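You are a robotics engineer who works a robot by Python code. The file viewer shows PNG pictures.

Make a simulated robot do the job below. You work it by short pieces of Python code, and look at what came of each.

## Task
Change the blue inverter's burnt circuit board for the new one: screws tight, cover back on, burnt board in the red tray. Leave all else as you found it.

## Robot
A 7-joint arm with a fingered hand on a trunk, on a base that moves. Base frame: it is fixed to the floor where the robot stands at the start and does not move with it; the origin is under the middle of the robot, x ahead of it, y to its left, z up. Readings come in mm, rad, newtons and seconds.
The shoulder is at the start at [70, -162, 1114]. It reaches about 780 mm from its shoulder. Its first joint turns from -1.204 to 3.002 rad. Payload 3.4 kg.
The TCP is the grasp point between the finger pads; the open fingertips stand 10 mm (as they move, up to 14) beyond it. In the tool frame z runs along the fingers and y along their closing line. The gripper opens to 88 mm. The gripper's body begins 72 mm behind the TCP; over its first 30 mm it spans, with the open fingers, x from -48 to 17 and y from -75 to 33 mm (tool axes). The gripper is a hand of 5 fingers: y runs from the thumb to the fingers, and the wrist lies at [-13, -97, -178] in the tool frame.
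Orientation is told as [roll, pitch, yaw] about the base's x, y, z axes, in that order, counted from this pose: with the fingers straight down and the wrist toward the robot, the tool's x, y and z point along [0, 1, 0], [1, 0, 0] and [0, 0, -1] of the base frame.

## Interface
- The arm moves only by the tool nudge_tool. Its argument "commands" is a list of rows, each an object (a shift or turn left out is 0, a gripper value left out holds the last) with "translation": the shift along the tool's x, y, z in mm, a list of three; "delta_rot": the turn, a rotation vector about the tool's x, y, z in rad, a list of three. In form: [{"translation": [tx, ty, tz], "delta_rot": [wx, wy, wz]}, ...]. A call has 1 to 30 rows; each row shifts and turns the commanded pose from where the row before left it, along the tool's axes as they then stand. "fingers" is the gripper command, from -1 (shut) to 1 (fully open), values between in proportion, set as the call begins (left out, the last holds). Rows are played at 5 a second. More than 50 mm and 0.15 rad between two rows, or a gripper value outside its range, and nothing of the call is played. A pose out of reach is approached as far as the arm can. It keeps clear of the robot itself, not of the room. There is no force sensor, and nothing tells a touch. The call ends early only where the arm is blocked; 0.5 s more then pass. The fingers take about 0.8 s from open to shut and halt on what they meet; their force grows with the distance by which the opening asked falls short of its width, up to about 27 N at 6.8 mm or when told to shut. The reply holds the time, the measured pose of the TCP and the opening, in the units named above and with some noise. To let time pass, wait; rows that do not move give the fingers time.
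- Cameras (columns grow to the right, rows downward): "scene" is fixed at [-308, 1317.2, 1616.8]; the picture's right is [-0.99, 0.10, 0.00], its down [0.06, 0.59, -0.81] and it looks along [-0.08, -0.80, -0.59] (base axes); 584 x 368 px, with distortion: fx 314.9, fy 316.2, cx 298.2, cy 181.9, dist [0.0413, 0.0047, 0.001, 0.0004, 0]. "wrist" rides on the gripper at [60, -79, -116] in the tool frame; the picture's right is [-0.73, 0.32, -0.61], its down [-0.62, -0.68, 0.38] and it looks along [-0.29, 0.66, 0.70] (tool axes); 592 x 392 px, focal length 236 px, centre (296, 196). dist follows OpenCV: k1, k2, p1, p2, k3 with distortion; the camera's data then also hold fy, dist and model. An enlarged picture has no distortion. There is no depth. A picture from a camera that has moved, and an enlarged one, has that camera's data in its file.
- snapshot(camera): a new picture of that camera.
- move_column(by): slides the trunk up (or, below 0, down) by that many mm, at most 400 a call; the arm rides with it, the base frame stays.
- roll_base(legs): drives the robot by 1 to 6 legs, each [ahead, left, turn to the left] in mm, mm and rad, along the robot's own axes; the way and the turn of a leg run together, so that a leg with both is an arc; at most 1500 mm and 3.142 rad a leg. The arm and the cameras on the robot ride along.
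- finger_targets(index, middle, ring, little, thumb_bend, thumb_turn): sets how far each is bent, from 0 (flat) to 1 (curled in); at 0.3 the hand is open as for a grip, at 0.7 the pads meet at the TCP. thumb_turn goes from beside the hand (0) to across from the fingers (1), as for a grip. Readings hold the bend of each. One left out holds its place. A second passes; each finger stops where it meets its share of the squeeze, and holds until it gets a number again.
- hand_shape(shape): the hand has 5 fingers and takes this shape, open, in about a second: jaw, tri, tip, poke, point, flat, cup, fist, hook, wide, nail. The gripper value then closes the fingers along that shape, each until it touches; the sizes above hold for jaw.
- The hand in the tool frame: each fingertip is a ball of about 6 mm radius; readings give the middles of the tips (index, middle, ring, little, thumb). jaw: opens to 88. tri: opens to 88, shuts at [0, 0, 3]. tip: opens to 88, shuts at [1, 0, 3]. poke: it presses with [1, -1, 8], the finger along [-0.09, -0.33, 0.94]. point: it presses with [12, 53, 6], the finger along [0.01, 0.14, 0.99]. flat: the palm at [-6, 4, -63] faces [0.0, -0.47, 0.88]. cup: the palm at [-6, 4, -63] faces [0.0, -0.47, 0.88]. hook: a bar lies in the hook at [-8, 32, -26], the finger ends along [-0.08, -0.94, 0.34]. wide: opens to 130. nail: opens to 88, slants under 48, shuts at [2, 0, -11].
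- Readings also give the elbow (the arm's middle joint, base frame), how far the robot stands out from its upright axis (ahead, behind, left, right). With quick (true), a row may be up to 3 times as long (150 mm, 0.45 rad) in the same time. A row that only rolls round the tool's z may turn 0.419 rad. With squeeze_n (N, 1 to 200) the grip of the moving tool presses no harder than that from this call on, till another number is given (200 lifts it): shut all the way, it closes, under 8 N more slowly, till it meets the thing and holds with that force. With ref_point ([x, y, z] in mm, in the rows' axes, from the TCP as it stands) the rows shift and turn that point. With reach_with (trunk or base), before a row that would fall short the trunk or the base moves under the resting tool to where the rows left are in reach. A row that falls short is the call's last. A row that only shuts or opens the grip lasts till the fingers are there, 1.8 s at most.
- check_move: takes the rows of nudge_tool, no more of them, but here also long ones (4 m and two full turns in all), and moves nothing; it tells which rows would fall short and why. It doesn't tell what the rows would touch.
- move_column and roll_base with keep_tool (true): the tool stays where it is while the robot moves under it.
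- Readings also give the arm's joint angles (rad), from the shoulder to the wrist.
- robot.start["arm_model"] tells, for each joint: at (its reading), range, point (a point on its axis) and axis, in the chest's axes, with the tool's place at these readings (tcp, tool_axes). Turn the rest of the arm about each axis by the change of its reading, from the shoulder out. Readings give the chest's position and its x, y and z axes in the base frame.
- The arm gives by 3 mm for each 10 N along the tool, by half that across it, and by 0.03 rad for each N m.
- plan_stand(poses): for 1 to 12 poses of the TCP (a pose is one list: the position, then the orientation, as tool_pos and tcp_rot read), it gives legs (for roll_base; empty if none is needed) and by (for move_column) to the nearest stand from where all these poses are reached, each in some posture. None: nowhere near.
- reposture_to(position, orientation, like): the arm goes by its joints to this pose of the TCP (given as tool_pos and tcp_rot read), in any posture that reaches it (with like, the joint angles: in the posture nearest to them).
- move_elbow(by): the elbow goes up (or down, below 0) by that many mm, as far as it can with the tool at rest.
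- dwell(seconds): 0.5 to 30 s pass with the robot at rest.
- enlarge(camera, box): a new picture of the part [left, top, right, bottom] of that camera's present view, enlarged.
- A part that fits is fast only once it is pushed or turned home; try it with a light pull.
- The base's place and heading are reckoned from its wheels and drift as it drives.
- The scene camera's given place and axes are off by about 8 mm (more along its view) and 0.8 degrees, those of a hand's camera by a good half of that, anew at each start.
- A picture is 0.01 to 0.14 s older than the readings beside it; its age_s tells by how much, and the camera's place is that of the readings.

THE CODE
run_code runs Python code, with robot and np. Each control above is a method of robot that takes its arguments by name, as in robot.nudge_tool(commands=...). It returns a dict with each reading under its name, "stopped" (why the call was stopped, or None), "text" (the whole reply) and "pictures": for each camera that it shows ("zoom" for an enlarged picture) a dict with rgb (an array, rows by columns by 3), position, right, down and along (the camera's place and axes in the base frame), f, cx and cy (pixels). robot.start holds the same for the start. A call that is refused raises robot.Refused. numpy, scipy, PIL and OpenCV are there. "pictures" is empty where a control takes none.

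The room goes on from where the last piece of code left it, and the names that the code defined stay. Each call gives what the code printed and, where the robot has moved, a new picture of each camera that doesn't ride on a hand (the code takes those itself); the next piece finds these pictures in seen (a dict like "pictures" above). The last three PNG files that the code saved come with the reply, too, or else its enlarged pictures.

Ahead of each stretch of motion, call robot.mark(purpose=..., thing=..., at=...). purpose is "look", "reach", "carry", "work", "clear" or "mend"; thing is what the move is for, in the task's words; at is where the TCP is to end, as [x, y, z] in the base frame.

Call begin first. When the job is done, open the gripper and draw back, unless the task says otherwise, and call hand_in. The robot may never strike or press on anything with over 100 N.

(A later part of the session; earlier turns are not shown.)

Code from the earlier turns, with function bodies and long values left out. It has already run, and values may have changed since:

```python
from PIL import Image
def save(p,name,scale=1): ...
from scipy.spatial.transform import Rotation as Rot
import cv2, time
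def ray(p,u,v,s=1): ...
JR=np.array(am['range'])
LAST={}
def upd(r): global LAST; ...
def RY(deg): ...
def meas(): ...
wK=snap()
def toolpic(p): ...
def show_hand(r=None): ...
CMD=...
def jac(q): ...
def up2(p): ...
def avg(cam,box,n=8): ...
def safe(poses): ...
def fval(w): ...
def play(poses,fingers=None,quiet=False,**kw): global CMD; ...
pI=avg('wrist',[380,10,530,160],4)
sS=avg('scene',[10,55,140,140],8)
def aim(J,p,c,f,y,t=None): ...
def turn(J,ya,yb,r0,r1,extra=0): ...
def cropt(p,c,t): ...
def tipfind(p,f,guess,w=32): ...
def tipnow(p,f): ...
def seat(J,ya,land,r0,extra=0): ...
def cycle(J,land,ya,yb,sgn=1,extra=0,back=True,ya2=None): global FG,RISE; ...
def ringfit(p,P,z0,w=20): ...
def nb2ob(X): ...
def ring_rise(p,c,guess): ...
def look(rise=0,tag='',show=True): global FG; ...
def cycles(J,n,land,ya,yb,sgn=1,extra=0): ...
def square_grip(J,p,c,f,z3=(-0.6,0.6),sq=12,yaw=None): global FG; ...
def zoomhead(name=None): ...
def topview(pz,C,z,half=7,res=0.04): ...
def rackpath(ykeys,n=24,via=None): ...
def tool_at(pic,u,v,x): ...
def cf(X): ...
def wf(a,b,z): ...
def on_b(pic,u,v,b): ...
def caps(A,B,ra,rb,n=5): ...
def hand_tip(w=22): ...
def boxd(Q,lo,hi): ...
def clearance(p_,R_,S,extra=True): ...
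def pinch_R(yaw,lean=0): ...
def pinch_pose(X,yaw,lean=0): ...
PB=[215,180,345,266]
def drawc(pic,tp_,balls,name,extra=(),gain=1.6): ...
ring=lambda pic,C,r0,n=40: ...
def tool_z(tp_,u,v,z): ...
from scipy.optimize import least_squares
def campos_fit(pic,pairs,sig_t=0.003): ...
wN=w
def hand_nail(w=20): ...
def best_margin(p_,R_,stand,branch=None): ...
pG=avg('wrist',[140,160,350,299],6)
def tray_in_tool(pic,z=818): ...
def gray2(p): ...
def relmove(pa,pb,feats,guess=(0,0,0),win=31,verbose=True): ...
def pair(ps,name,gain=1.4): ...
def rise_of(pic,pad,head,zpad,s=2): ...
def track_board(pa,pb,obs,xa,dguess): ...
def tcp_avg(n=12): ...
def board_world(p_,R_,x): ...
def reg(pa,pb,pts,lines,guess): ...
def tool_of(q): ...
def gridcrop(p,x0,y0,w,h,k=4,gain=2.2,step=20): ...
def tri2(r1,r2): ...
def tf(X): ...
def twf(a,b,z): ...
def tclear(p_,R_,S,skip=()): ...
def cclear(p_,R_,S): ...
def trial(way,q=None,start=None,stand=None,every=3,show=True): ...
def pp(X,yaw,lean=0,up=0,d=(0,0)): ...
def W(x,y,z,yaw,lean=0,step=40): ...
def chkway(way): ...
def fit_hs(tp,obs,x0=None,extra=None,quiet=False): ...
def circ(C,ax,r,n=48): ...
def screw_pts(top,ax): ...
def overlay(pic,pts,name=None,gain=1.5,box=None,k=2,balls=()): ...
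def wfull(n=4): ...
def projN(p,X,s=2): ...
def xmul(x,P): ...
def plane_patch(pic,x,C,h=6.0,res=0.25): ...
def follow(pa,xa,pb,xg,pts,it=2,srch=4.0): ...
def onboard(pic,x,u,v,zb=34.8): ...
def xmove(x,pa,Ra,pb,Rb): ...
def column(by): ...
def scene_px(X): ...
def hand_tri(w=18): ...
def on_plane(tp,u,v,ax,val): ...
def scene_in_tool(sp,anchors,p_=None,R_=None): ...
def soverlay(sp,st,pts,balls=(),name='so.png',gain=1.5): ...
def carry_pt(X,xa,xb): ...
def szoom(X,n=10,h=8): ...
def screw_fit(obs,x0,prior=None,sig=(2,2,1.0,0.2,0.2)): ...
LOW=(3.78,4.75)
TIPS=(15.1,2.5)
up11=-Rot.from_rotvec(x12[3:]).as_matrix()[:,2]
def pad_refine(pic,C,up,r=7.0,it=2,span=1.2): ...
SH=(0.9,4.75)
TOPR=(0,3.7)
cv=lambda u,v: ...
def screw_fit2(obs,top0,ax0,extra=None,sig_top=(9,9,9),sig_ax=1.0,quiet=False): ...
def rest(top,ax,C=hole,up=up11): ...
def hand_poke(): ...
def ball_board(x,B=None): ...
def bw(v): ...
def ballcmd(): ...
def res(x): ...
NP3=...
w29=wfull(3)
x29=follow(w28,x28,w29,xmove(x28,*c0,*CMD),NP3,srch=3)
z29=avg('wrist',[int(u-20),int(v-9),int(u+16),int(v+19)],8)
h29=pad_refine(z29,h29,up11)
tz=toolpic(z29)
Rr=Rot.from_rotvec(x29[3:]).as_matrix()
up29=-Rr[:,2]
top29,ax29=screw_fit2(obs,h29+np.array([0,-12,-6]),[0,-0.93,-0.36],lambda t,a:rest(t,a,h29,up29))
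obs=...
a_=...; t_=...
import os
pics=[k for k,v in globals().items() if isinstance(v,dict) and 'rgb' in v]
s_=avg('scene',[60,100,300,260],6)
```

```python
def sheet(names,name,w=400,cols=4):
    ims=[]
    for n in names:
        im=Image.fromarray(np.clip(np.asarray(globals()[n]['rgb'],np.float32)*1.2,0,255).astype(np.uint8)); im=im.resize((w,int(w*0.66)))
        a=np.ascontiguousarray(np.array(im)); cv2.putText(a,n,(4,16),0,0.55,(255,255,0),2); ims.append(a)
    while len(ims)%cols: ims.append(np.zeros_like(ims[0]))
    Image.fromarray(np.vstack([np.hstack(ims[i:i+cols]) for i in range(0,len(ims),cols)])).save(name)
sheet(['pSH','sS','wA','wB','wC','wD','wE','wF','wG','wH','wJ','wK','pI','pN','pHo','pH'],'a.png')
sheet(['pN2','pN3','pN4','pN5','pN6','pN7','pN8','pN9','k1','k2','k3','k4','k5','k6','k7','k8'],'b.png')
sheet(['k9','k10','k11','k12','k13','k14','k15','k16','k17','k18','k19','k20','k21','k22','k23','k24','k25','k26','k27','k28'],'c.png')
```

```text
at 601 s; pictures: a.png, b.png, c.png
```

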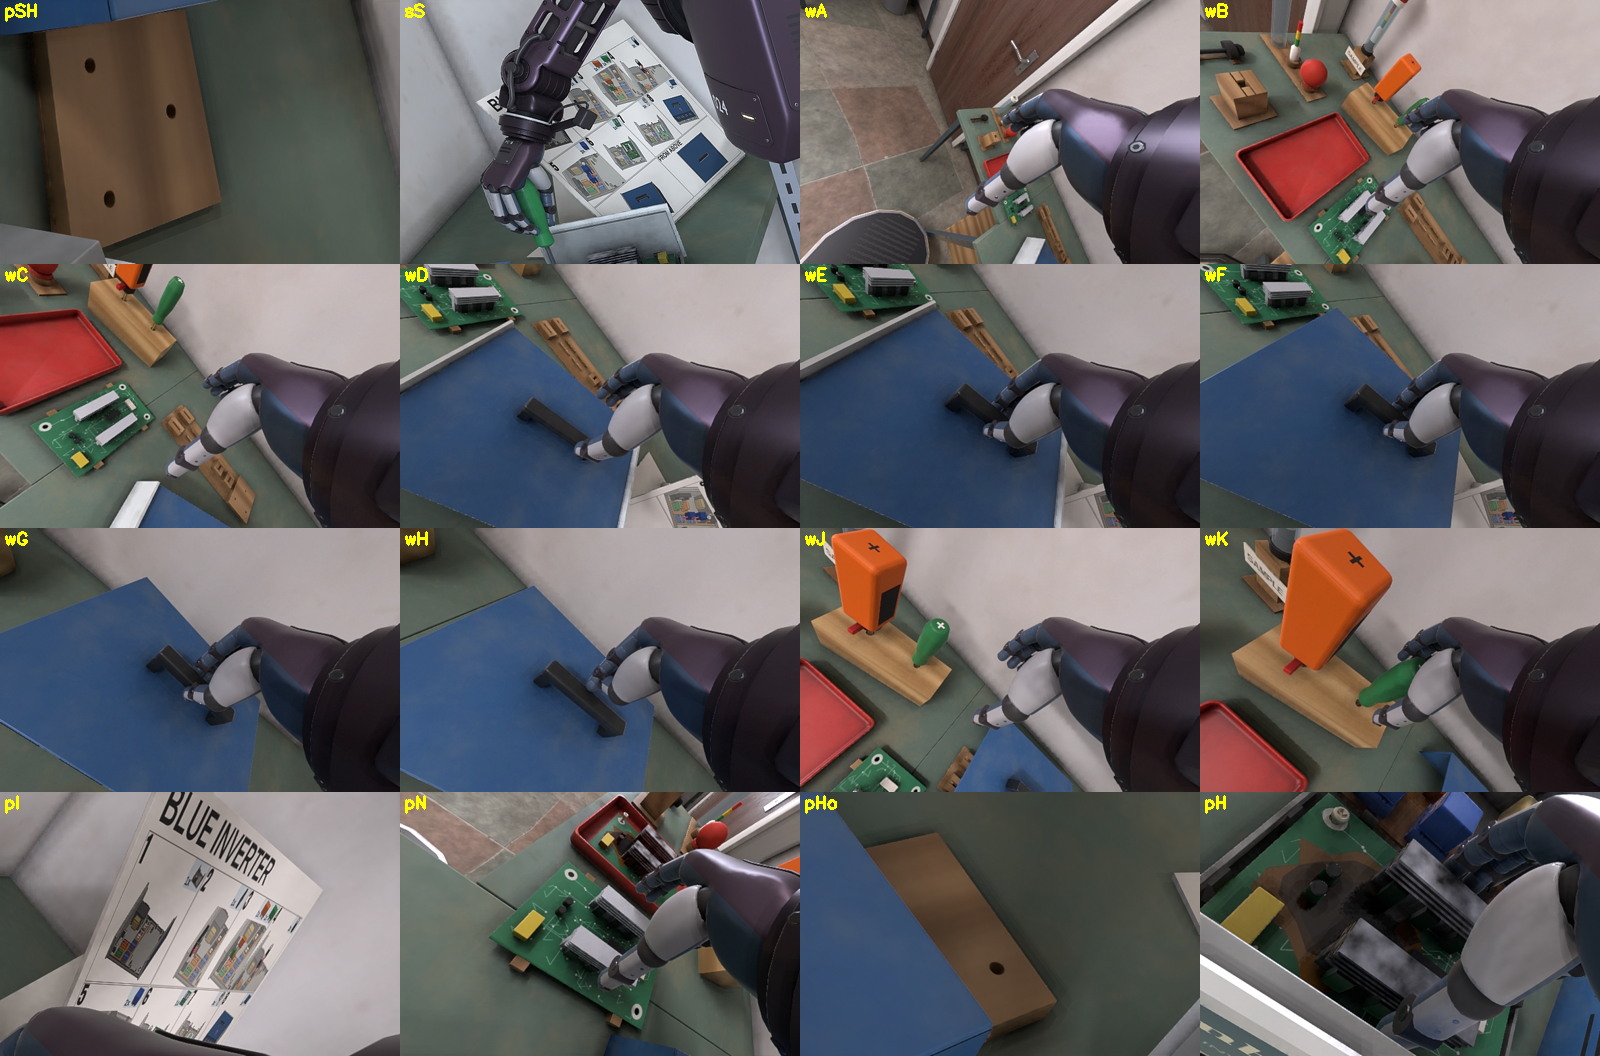

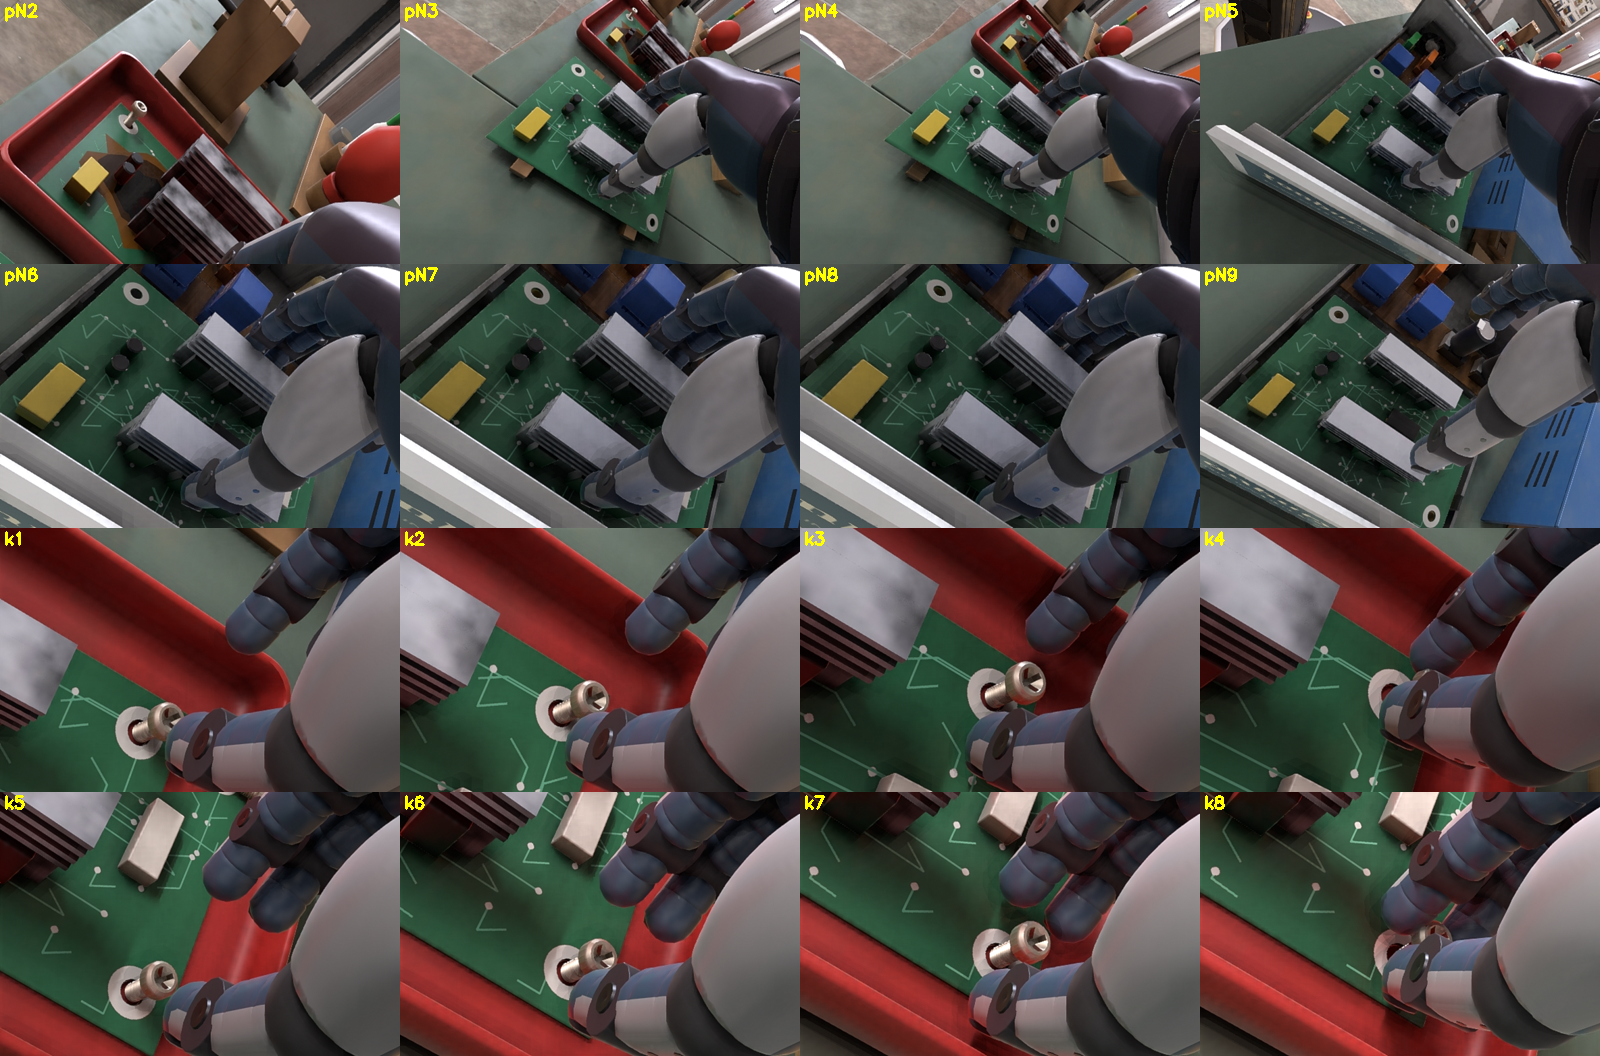

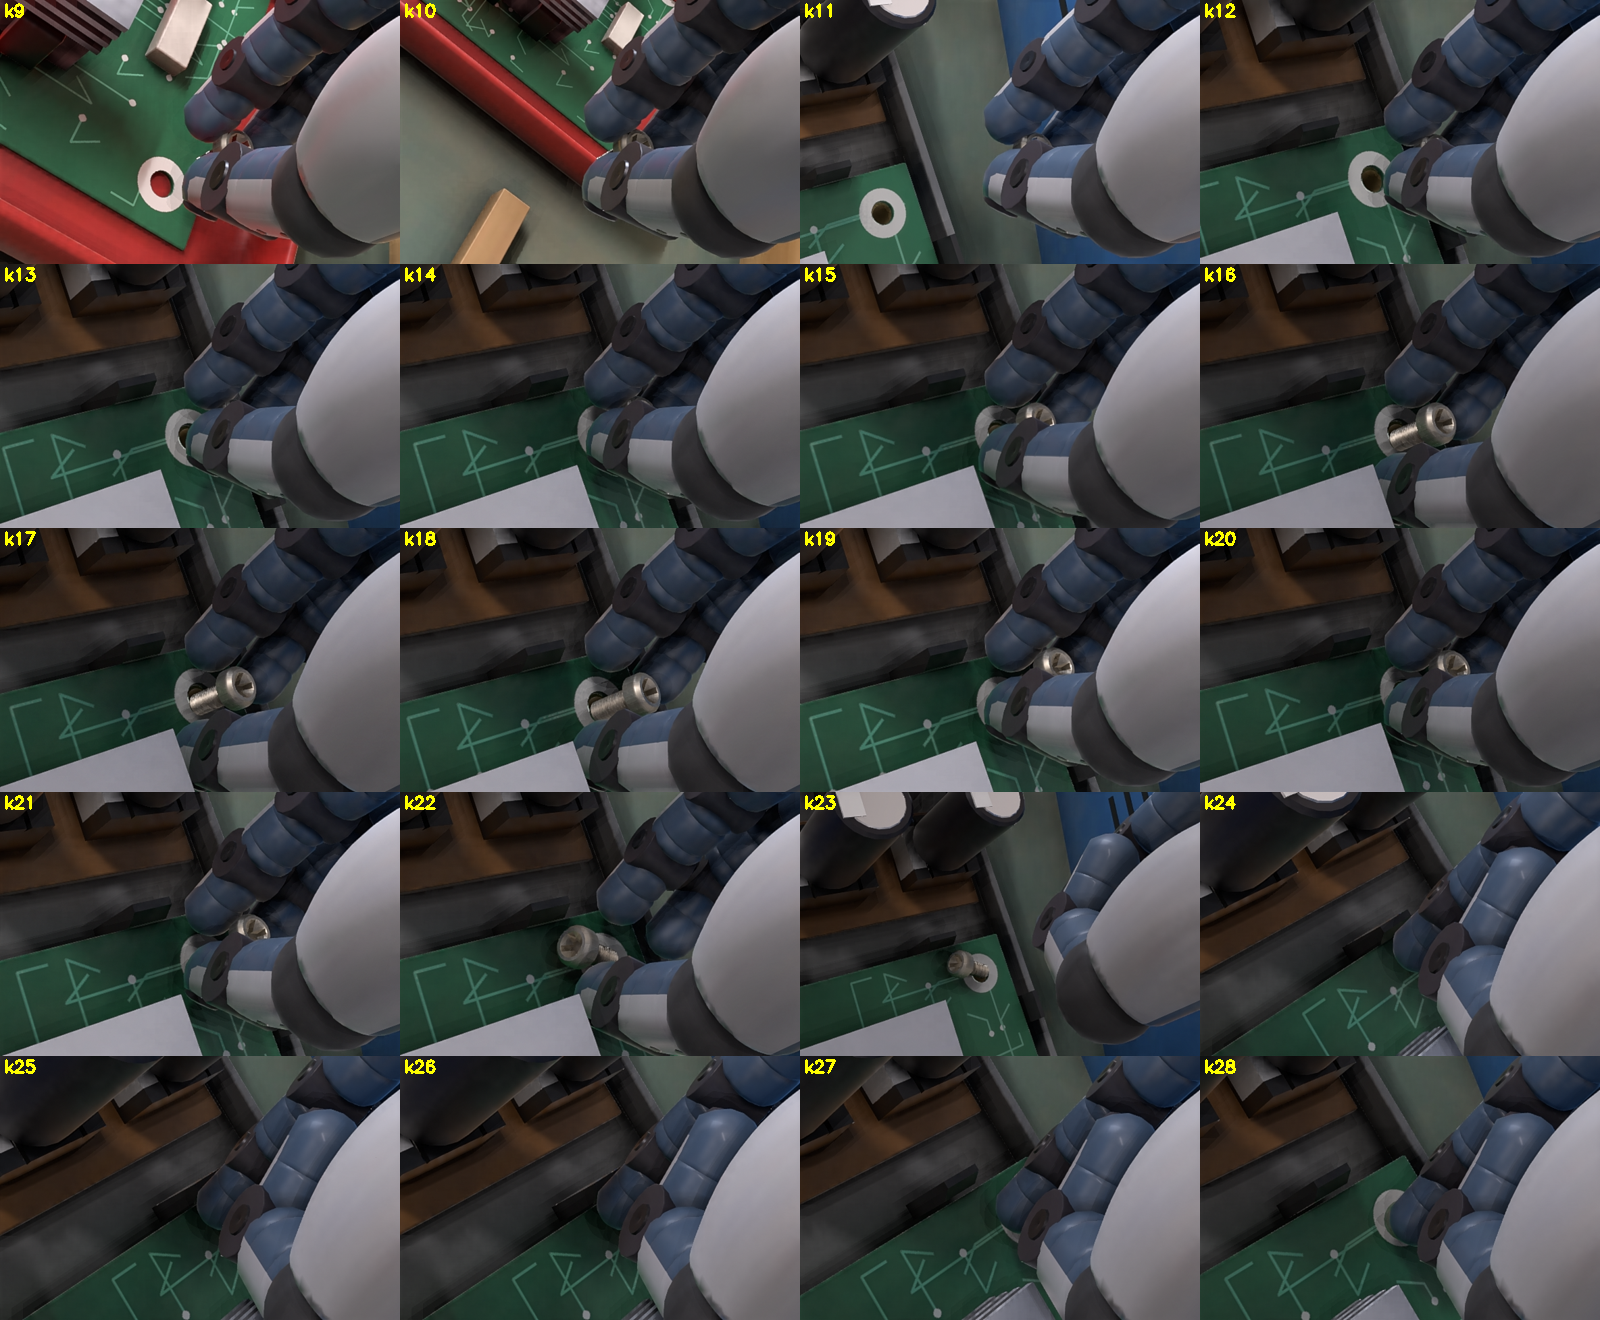

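```python
save(pI,'a.png',2); save(sS,'b.png',2); save(wK,'c.png',2)
```

```text
at 601 s; pictures: a.png, b.png, c.png
```

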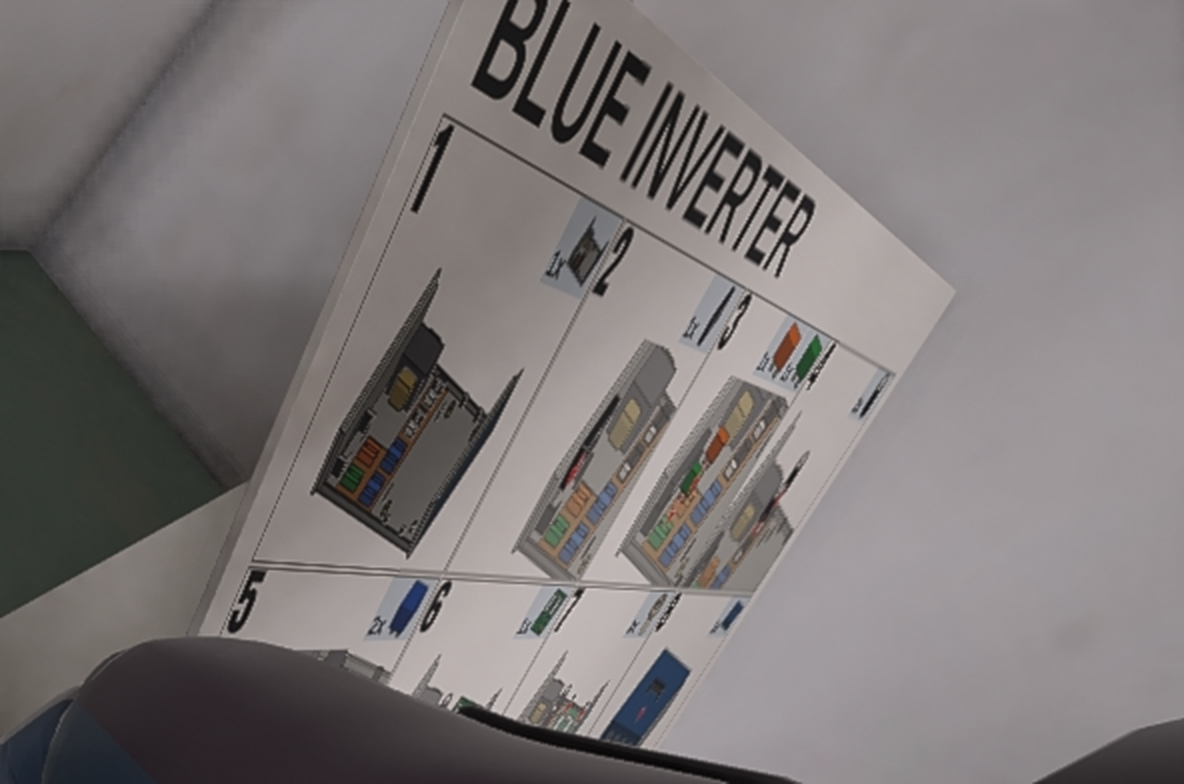

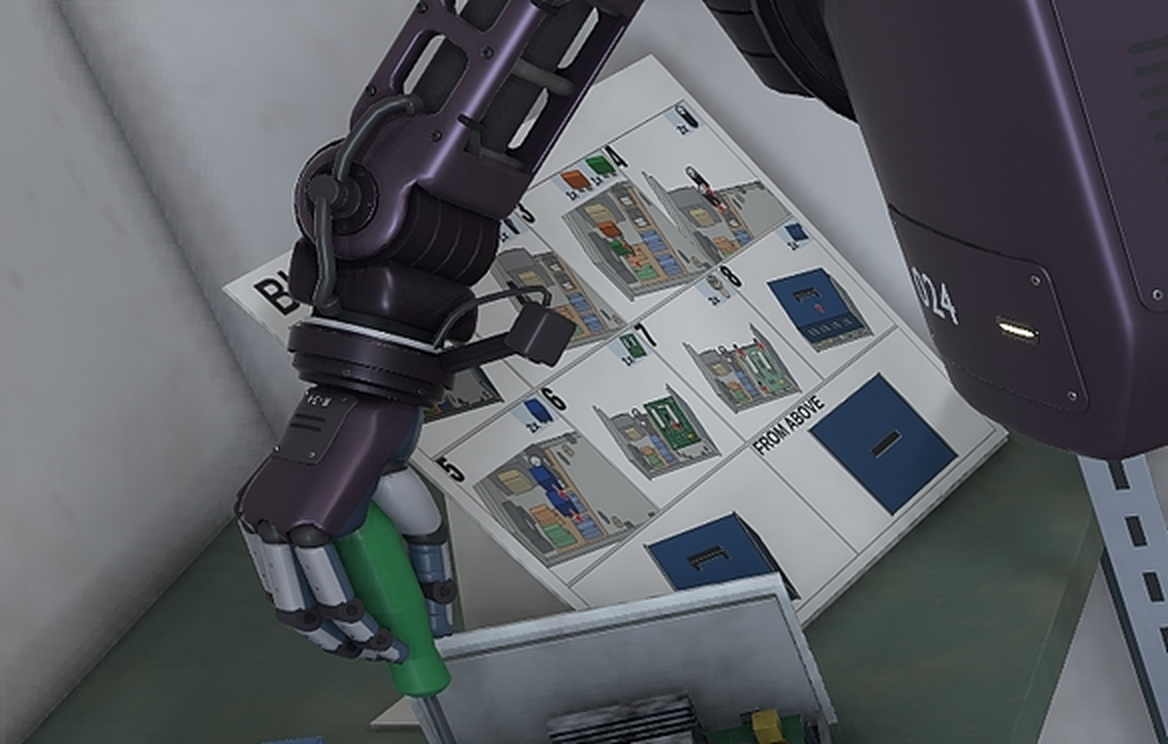

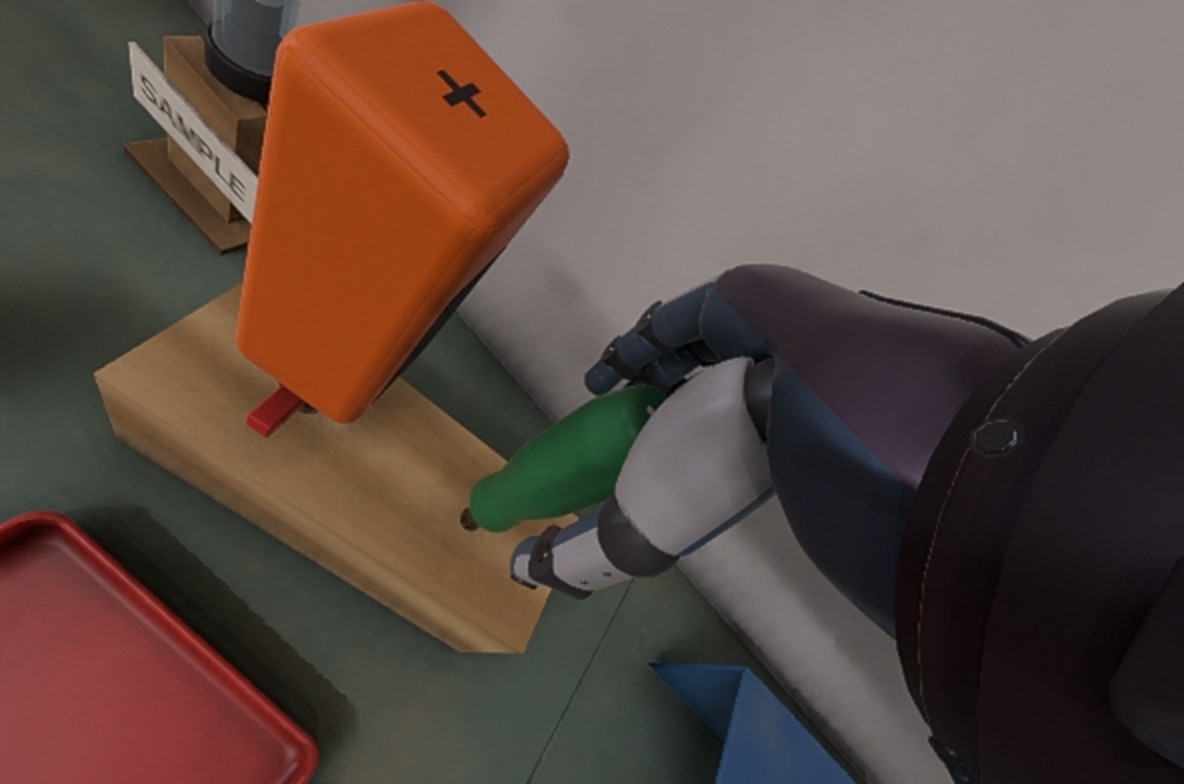

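```python
sheet(['pz','pFL2','pF','wFL','pA','pB','sN','wN','pG','pG2','pH1','pH2','w2','pH3','pH4','pic'],'a.png')
print(os.listdir('pics')[:10],len(os.listdir('pics')))
```

```text
['1115_zoom.png', '1844_zoom.png', '011_zoom.png', '1131_zoom.json', '1369_zoom.json', '106_zoom.png', '1919_zoom.png', '1147_zoom.png', '1949_scene.png', '001_scene.png'] 3630
at 601 s; pictures: a.png
```

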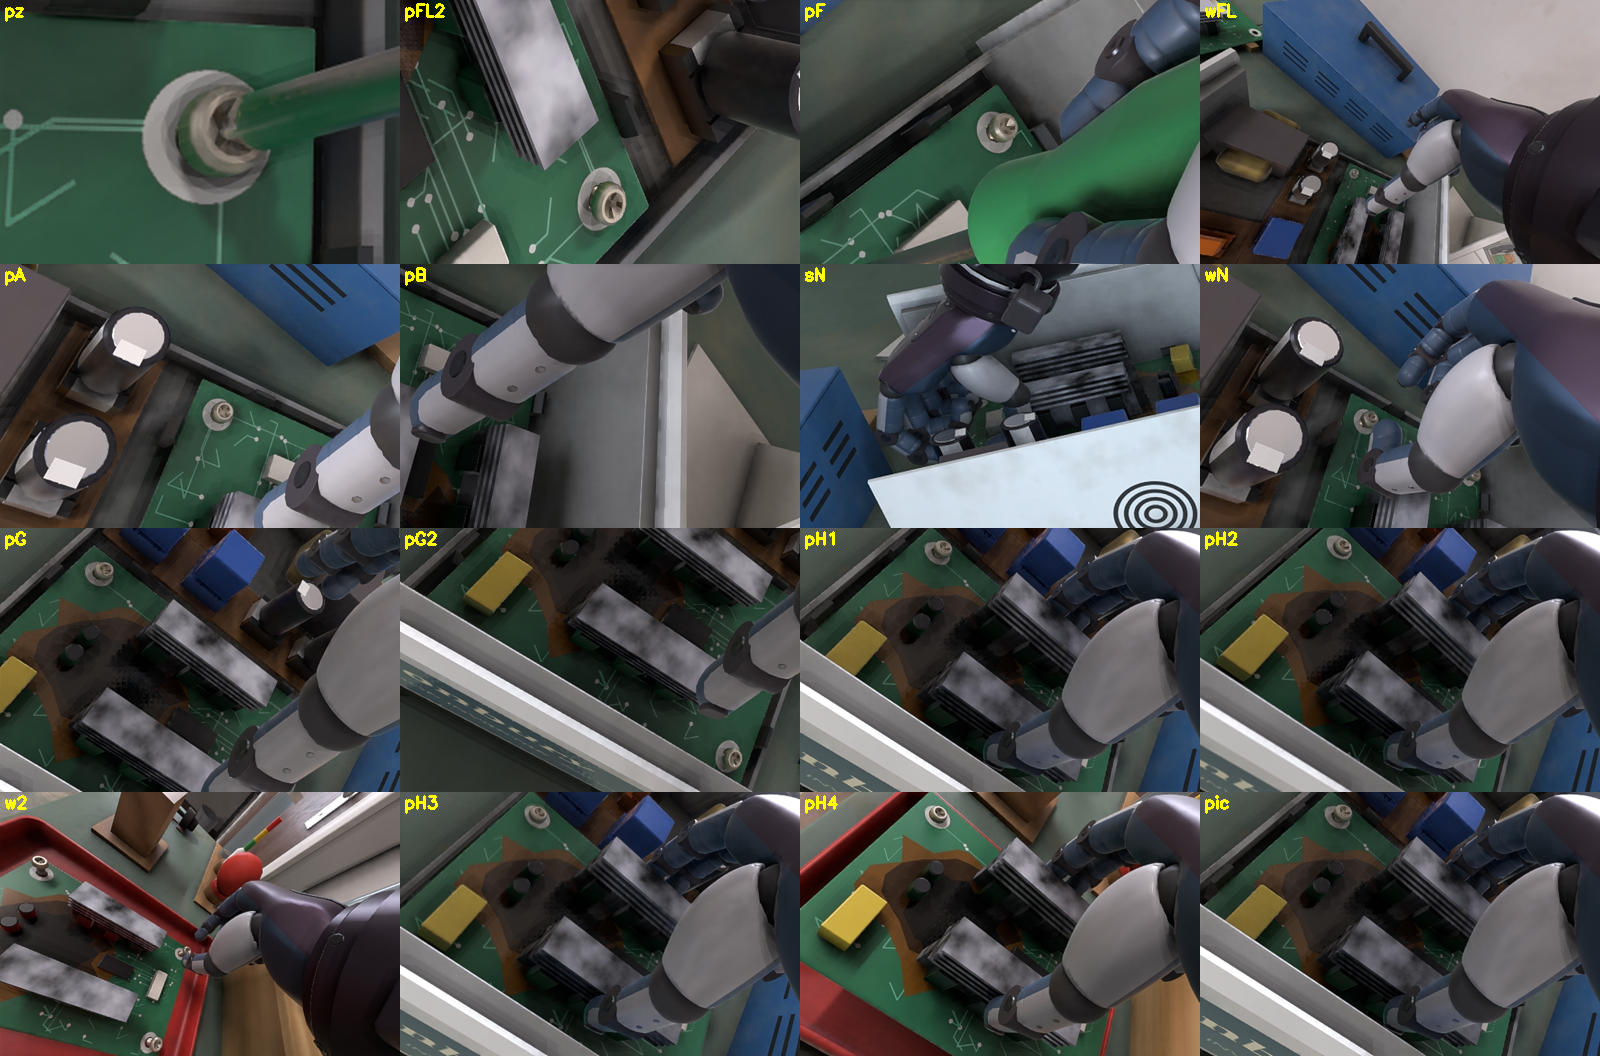

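```python
import json,glob
fs=sorted(glob.glob('pics/*_zoom.json')+glob.glob('pics/*_wrist.json'),key=lambda s:int(os.path.basename(s).split('_')[0]))
print(json.load(open(fs[5])))
rec=[]
for f in fs:
    j=json.load(open(f)); rec.append((int(os.path.basename(f).split('_')[0]),f[:-5]+'.png',j))
def near(p):
    d=[np.linalg.norm(np.array(j['position'])-np.array(p['position'])) if 'position' in j else 1e9 for _,_,j in rec]; return rec[int(np.argmin(d))][0]
print(near(wN),near(pG))
```

```text
{'position': [-308.0, 1317.2, 1616.8], 'right': [-0.9945, 0.1045, 0.0], 'down': [0.0618, 0.5885, -0.8061], 'along': [-0.0842, -0.8017, -0.5917], 'f': 1492.9, 'cx': 1372.6, 'cy': 358.2, 'age_s': 0.045}
1254 1348
at 601 s; pictures: none, as the robot has not moved
```

```python
sel=[];lastk=None
for n,f,j in rec:
    if 1250<=n<=1345 and j['position'][1]<1000:
        k=(tuple(np.round(np.array(j['position'])/1.5)),round(j['f']))
        if k!=lastk: sel.append((n,f))
        lastk=k
print(len(sel))
ims=[]
for n,f in sel[:20]:
    a=np.ascontiguousarray(np.clip(np.array(Image.open(f).convert('RGB').resize((400,264)))*1.3,0,255).astype(np.uint8)); cv2.putText(a,str(n),(4,16),0,0.55,(255,255,0),2); ims.append(a)
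while len(ims)%4: ims.append(np.zeros_like(ims[0]))
Image.fromarray(np.vstack([np.hstack(ims[i:i+4]) for i in range(0,len(ims),4)])).save('a.png')
```

```text
10
at 601 s; pictures: a.png
```

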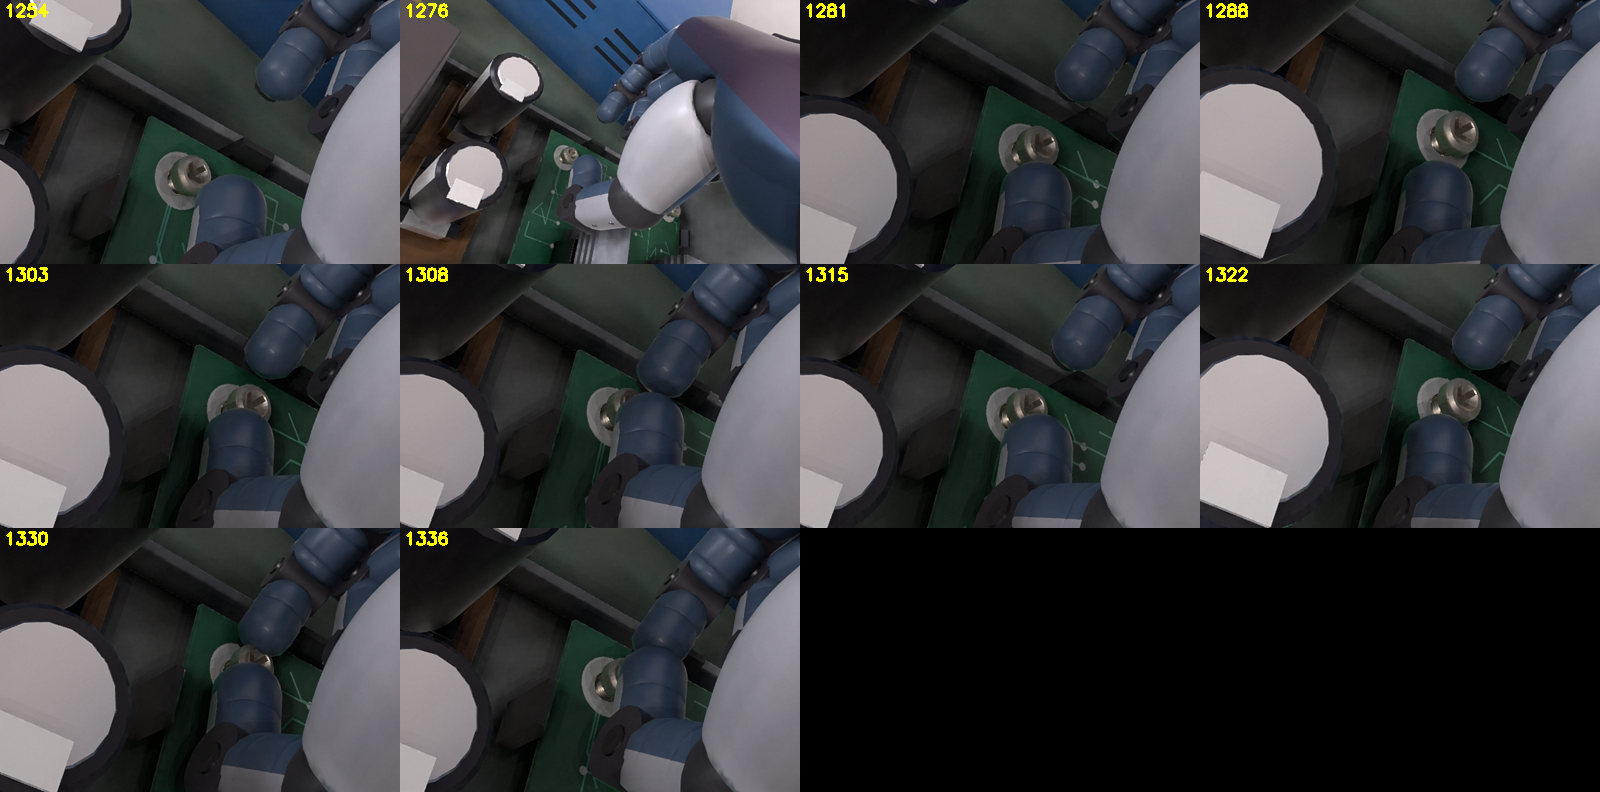

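```python
Rr=Rot.from_rotvec(x29[3:]).as_matrix()
LB={'top':(top29-x29[:3])@Rr,'ax':ax29@Rr,'hole':(h29-x29[:3])@Rr}
dirb=LB['top']-LB['hole']; dirb[2]=0; dirb/=np.linalg.norm(dirb)
p_,R_=meas(); dirW=R_@Rr@dirb; dirW[2]=0; dirW/=np.linalg.norm(dirW); sideW=np.cross([0,0,-1],dirW)
print(LB,dirb,dirW,np.degrees(np.arctan2(dirW[1],dirW[0])),sideW, R_@Rr@np.array([-dirb[1],dirb[0],0]))
HW=p_+R_@h29; print('hole world',HW)
for up in (0,10,20): print(up,cclear(p_+[0,0,up],R_,hand_tip(88))[:4])
for yaw in (44,48,55):
  for w_ in (20,30,40):
    R2=RY(yaw); TBALL=np.array([1,-(w_/2+6.5),2])
    print(yaw,w_,[cclear(HW+bw(v)-R2@TBALL,R2,hand_tip(w_))[:2] for v in [(22,0,8),(15,0,14),(5,0,18)]])
print(JR)
```

```text
{'top': array([-56.98,  36.84,  28.96]), 'ax': array([ 0.87, -0.3 , -0.4 ]), 'hole': array([-68.7 ,  40.71,  34.8 ])} [ 0.95 -0.31  0.  ] [-0.75 -0.66  0.  ] -138.98067644072648 [-0.66  0.75  0.  ] [-0.66  0.75 -0.  ]
hole world [591.94 -80.08 826.69]
0 [(12.3, 'hs1'), (29.5, 'hs2'), (30.8, 'cap1'), (31.5, 'cover')]
10 [(22.2, 'hs1'), (31.9, 'cover'), (34.6, 'cap1'), (35.6, 'hs2')]
20 [(32.2, 'hs1'), (34.5, 'cover'), (40.2, 'cap1'), (43.0, 'hs2')]
44 20 [[(1.7, 'hs1'), (11.9, 'conn')], [(9.1, 'hs1'), (16.5, 'conn')], [(18.8, 'cover'), (18.8, 'hs1')]]
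44 30 [[(3.2, 'hs1'), (12.1, 'conn')], [(10.2, 'hs1'), (16.7, 'conn')], [(14.7, 'cover'), (19.9, 'hs1')]]
44 40 [[(4.7, 'hs1'), (12.4, 'conn')], [(11.4, 'hs1'), (16.9, 'conn')], [(10.6, 'cover'), (21.0, 'hs1')]]
48 20 [[(1.8, 'hs1'), (11.9, 'conn')], [(9.3, 'hs1'), (16.5, 'conn')], [(18.3, 'cover'), (18.9, 'hs1')]]
48 30 [[(3.3, 'hs1'), (12.1, 'conn')], [(10.4, 'hs1'), (16.7, 'conn')], [(14.5, 'cover'), (20.0, 'hs1')]]
48 40 [[(4.8, 'hs1'), (12.4, 'conn')], [(11.4, 'hs1'), (16.9, 'conn')], [(10.6, 'cover'), (21.1, 'hs1')]]
55 20 [[(2.2, 'hs1'), (11.8, 'conn')], [(9.6, 'hs1'), (13.0, 'cap1')], [(17.0, 'cap1'), (18.2, 'cover')]]
55 30 [[(3.5, 'hs1'), (10.8, 'cap1')], [(10.6, 'hs1'), (13.8, 'cap1')], [(14.7, 'cover'), (20.0, 'cap1')]]
55 40 [[(4.9, 'hs1'), (11.9, 'cap1')], [(11.6, 'hs1'), (16.7, 'cap1')], [(11.3, 'cover'), (21.2, 'hs1')]]
[[-1.15  2.97]
 [-0.4   2.57]
 [-2.57  2.57]
 [ 0.03  2.51]
 [-2.86  2.86]
 [-1.41  1.41]
 [-3.    3.  ]]
at 601 s; pictures: none, as the robot has not moved
```

```python
QUIET=False
p_,R_=meas(); err=p_-CMD[0]
TB0=np.array([1,-23.5,2.])
tgt=HW+bw((24,0,0))-R_@TB0; tgt[2]=p_[2]+8
print(tgt, tgt-p_)
robot.mark(purpose='mend',thing='screw',at=[float(tgt[0]),float(tgt[1]),836.0])
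P=[(CMD[0]+(tgt-p_),CMD[1])]; safe(P); play(P)
upd(robot.hand_shape(shape='tip')); show_hand()
play([tuple(CMD)]*3,fingers=fval(34),squeeze_n=4); show_hand()
w30=wfull(4); k30=avg('wrist',PB,6)
pa,Ra=p_,R_; pb,Rb=meas()
x30=follow(w29,x29,w30,xmove(x29,pa,Ra,pb,Rb),NP3)
save(k30,'a.png',2); save(w30,'b.png',2)
```

```text
[590.13 -78.9  880.9 ] [-1.77  4.6   8.  ]
t 601.3 pos [589.8, -77.5, 880.4] err [ 2.8  -1.37 -6.5 ] [ 0.47 -0.5   0.53] w 0.1 q [1.047, 1.796, -2.133, 1.721, 1.063, 0.176, 0.353] h 1278.2
 bend [0.32, 0.93, 0.95, 0.96, 0.34, 0.98] tips [[-0.1, 46.8, 3.0], [-7.9, -2.5, -39.3], [-21.2, -6.7, -46.8], [-30.2, -6.6, -51.8], [-0.4, -46.7, 2.1]] w 80.5
t 603.9 pos [589.8, -77.5, 880.3] err [ 2.8  -1.37 -6.6 ] [ 0.47 -0.5   0.53] w 33.0 q [1.047, 1.796, -2.133, 1.721, 1.063, 0.176, 0.353] h 1278.2
 bend [0.54, 0.93, 0.95, 0.96, 0.55, 1.0] tips [[-0.4, 22.8, 3.1], [-8.4, -3.1, -38.7], [-21.2, -6.7, -46.8], [-30.2, -6.6, -51.8], [-0.6, -24.4, 2.1]] w 33.0
follow: n 13 rms 0.11 x [ -8.84 -78.95  17.29] [  0.75   0.46 -64.2 ]
at 604 s; pictures: scene, a.png, b.png
```

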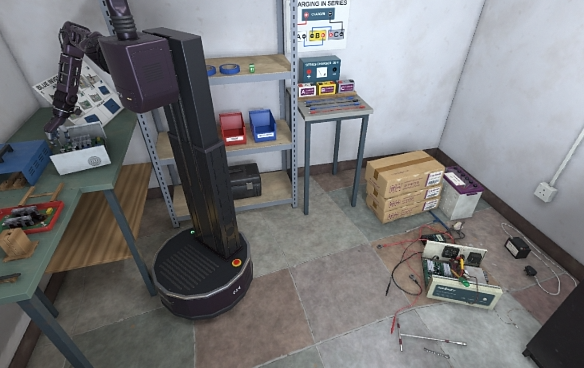

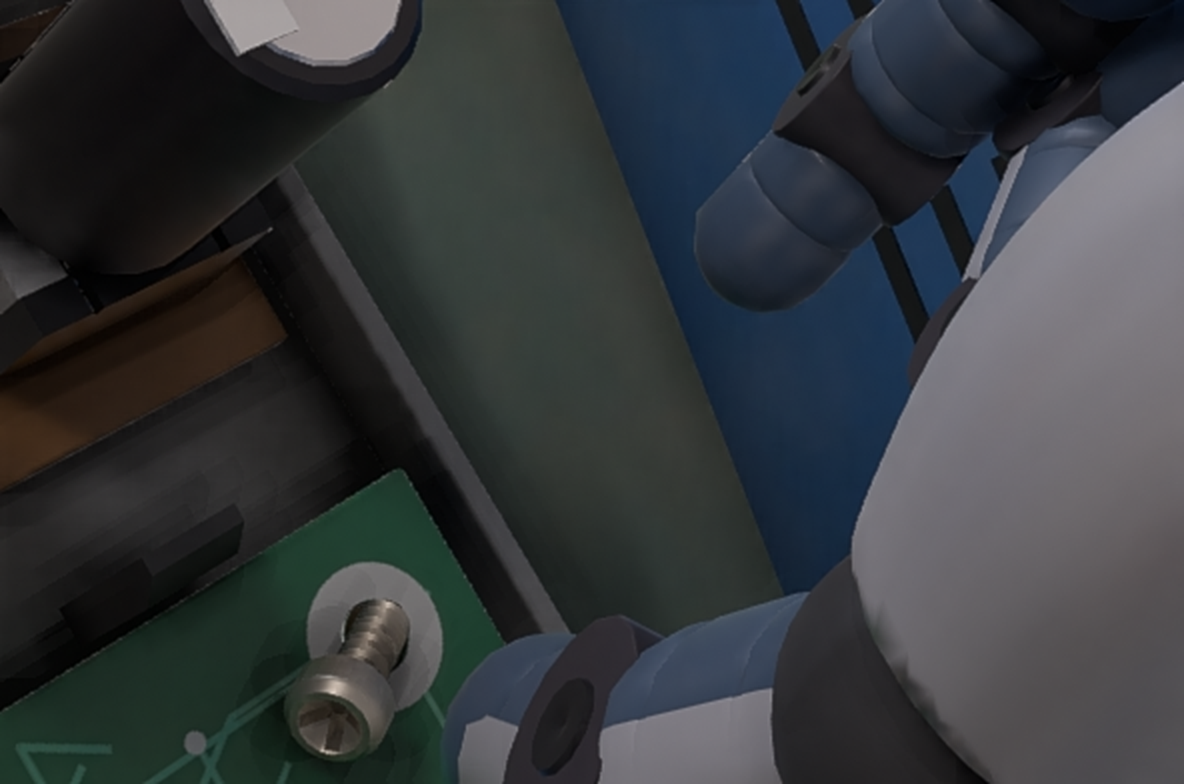

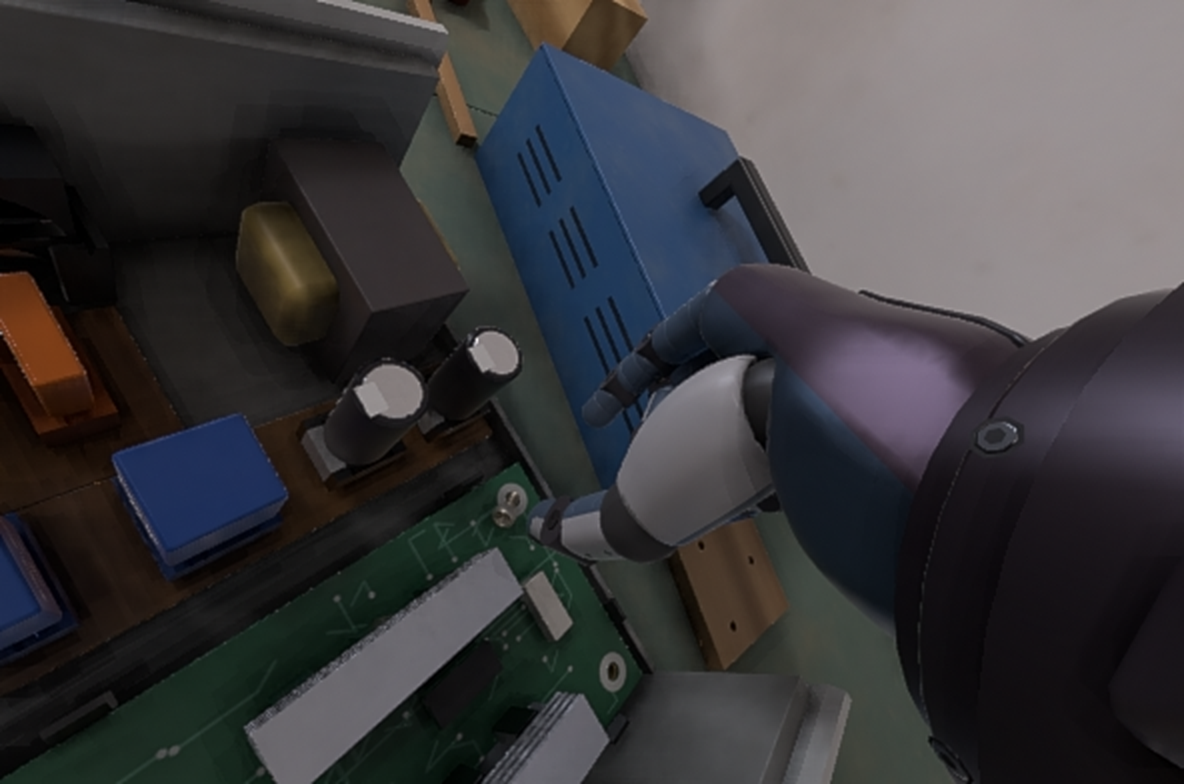

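```python
z30=avg('wrist',[240,238,300,278],10)
TH=np.array(LAST['fingertips'][4]); IX=np.array(LAST['fingertips'][0])
im=overlay(z30,[],None,2.2,None,1,[(TH,6.5)])
for x in range(0,im.shape[1],100): cv2.line(im,(x,0),(x,10),(255,255,255),1); cv2.putText(im,str(x),(x+2,22),0,0.4,(255,255,255),1)
for y in range(0,im.shape[0],100): cv2.line(im,(0,y),(10,y),(255,255,255),1); cv2.putText(im,str(y),(12,y+4),0,0.4,(255,255,255),1)
Image.fromarray(im).save('a.png')
overlay(k30,[],'b.png',2.0,None,1,[(TH,6.5),(IX,5.6)])
print(ball_board(x30,TH))
```

```text
[25.23 -1.83 50.78]
at 604 s; pictures: a.png, b.png
```

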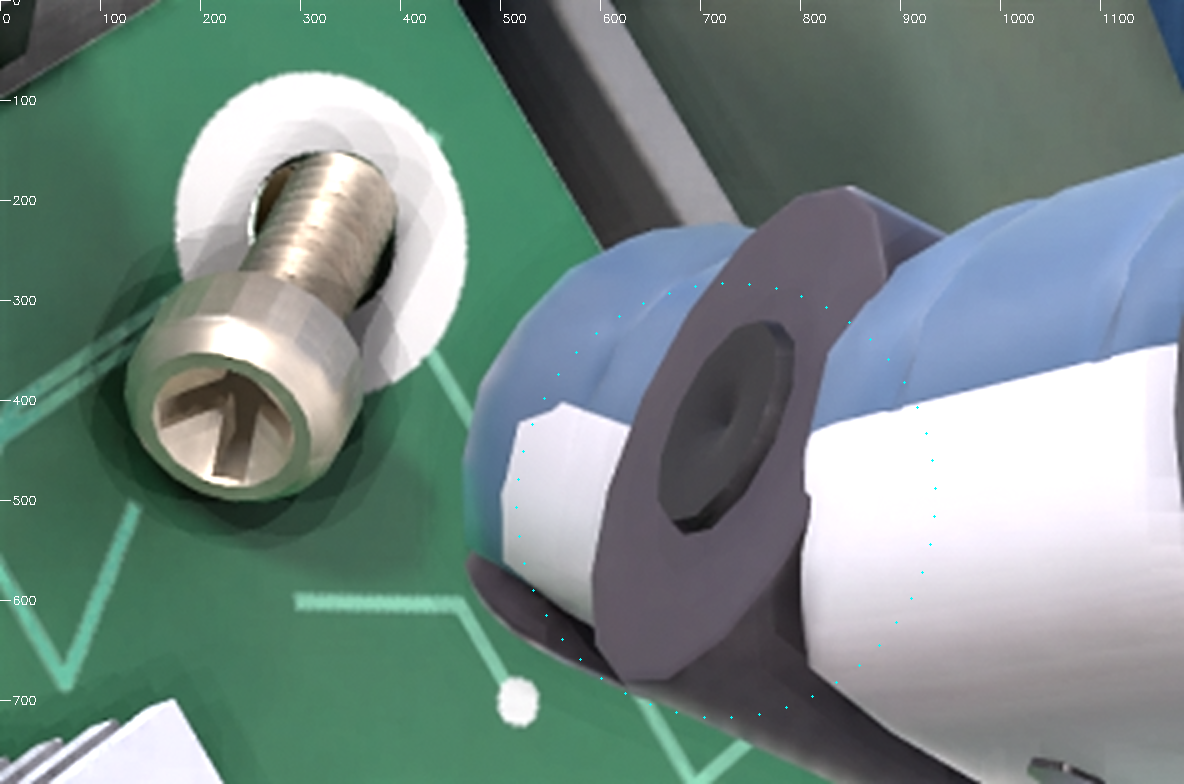

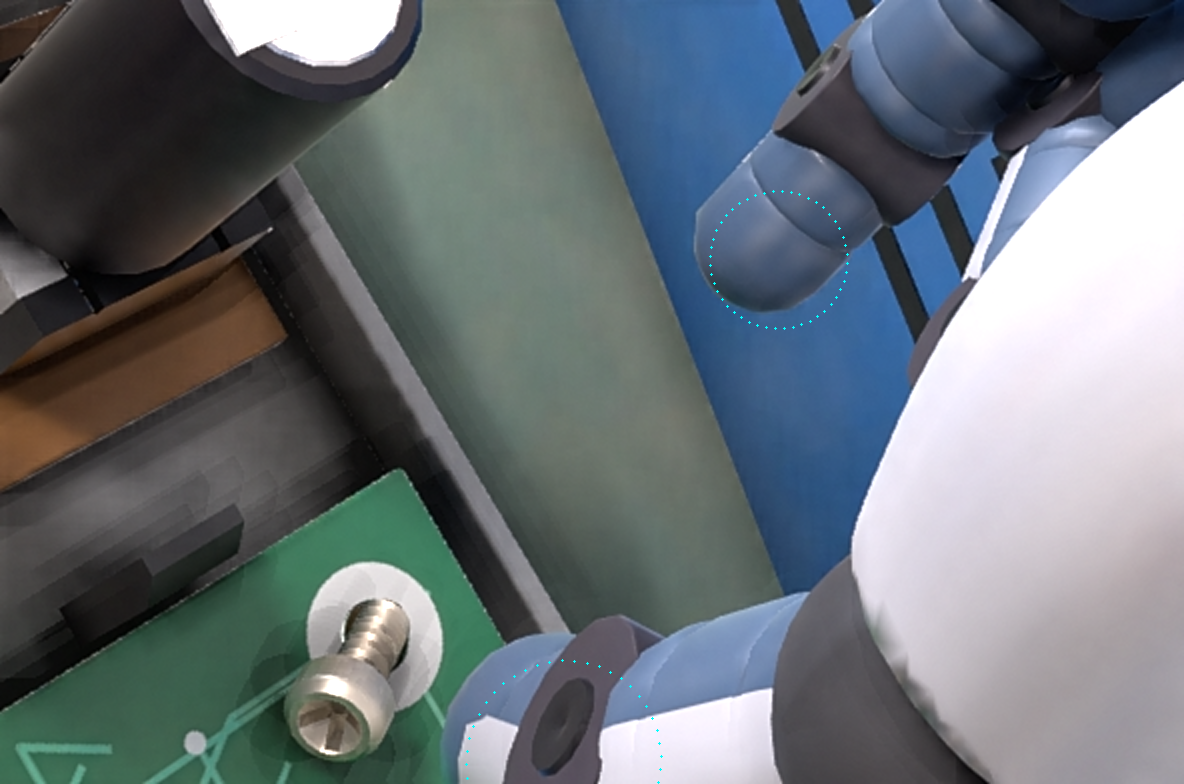

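```python
t30=toolpic(z30)
def ballfit(cam,pts,B0,dz=-1.3,R0=6.5,sR=0.3):
    def res(x):
        B=B0+[x[0],x[1],dz]; o=[]
        for p in pts:
            oo,d=ray(cam,*p,2); o.append((np.linalg.norm(np.cross(B-oo,d))-x[2])/0.05)
        return np.r_[o,(x[2]-R0)/sR]
    s=least_squares(res,[1,1,R0]); print('off',s.x,'res',s.fun.round(1)); return s.x
ballfit(t30,[(465,460),(480,385),(520,318),(580,262),(660,229),(720,225),(466,520)],TH)
ballfit(toolpic(k30),[(695,240),(703,272),(730,301),(765,311),(800,303)],IX,R0=5.6)
Rr=Rot.from_rotvec(x30[3:]).as_matrix(); h30=xmul(x30,LB['hole'][None])[0]; up30=-Rr[:,2]
# head shape with free radii
def headfit(cam,tp,lo,sh,sk,top0,ax0,C,up):
    a=np.cross(ax0,[0.3,0.1,1]); a/=np.linalg.norm(a); b=np.cross(ax0,a)
    def un(x): ax=ax0+a*x[3]+b*x[4]; return x[:3],ax/np.linalg.norm(ax)
    def cd(c,ax,r,px):
        Cc=projN(cam,circ(c,ax,r,360)); dd=np.linalg.norm(Cc-np.array(px),axis=1); i=dd.argmin(); t=Cc[(i+1)%360]-Cc[i-1]; t/=np.linalg.norm(t); e=np.array(px)-Cc[i]; return e[0]*t[1]-e[1]*t[0]
    def res(x):
        top,ax=un(x); o=[cd(top,ax,x[5],p)/1.5 for p in tp]+[cd(top-ax*x[7],ax,x[6],p)/1.5 for p in lo]+[cd(top-ax*x[8],ax,x[6],p)/1.5 for p in sh]
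        for p in sk:
            oo,d=ray(cam,*p,2); n=np.cross(d,ax); n/=np.linalg.norm(n); o.append((abs((oo-top)@n)-x[9])/0.07)
        return np.r_[o,min((circ(top-ax*x[7],ax,x[6])-C)@up)/0.05,(x[7]-3.78)/0.1,(x[9]-2.5)/0.1]
    s=least_squares(res,np.r_[top0,0,0,3.6,4.7,3.78,1.1,2.5]); top,ax=un(s.x); print('shape',s.x[5:],'res',s.fun.round(1)); print('top-hole',top-C,'tip-hole',top-ax*15.78-C,'elev',np.degrees(np.arcsin(ax@up))); return top,ax
t_,a_=headfit(t30,[(225,353),(270,368),(300,400),(310,440),(295,480),(245,500),(190,490),(150,455),(139,410),(160,368)],[(240,271),(185,282),(300,288),(345,330)],[(230,315),(180,325),(290,340),(335,390),(126,390)],[(243,268),(287,178),(355,312),(392,225)],xmul(x30,LB['top'][None])[0],Rr@LB['ax'],h30,up30)
overlay(z30,list(screw_pts(t_,a_))+list(circ(h30,up30,3.45))+list(circ(h30,up30,7)),'a.png',gain=2,k=2,box=(100,40,520,540))
```

```text
off [ 1.8  -0.31  7.27] res [-0.5  0.2 -0.8  0.   0.4  0.2  0.9  2.6]
off [ 2.29 -0.29  5.79] res [ 0.1 -0.1  0.1 -0.1  0.2  0.6]
shape [3.56 4.52 3.96 0.99 2.48] res [ 0.5 -0.9 -0.   1.2  0.1  0.7 -1.  -1.2  0.2  0.1 -1.1 -2.6 -0.2  1.1 -1.2  2.5  0.4 -0.5  1.5 -1.7  0.7  2.1 -1.1  0.   1.8 -0.2]
top-hole [  1.77 -12.07  -5.93] tip-hole [-0.39  2.01  0.86] elev 24.675924496715528
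at 604 s; pictures: a.png
```

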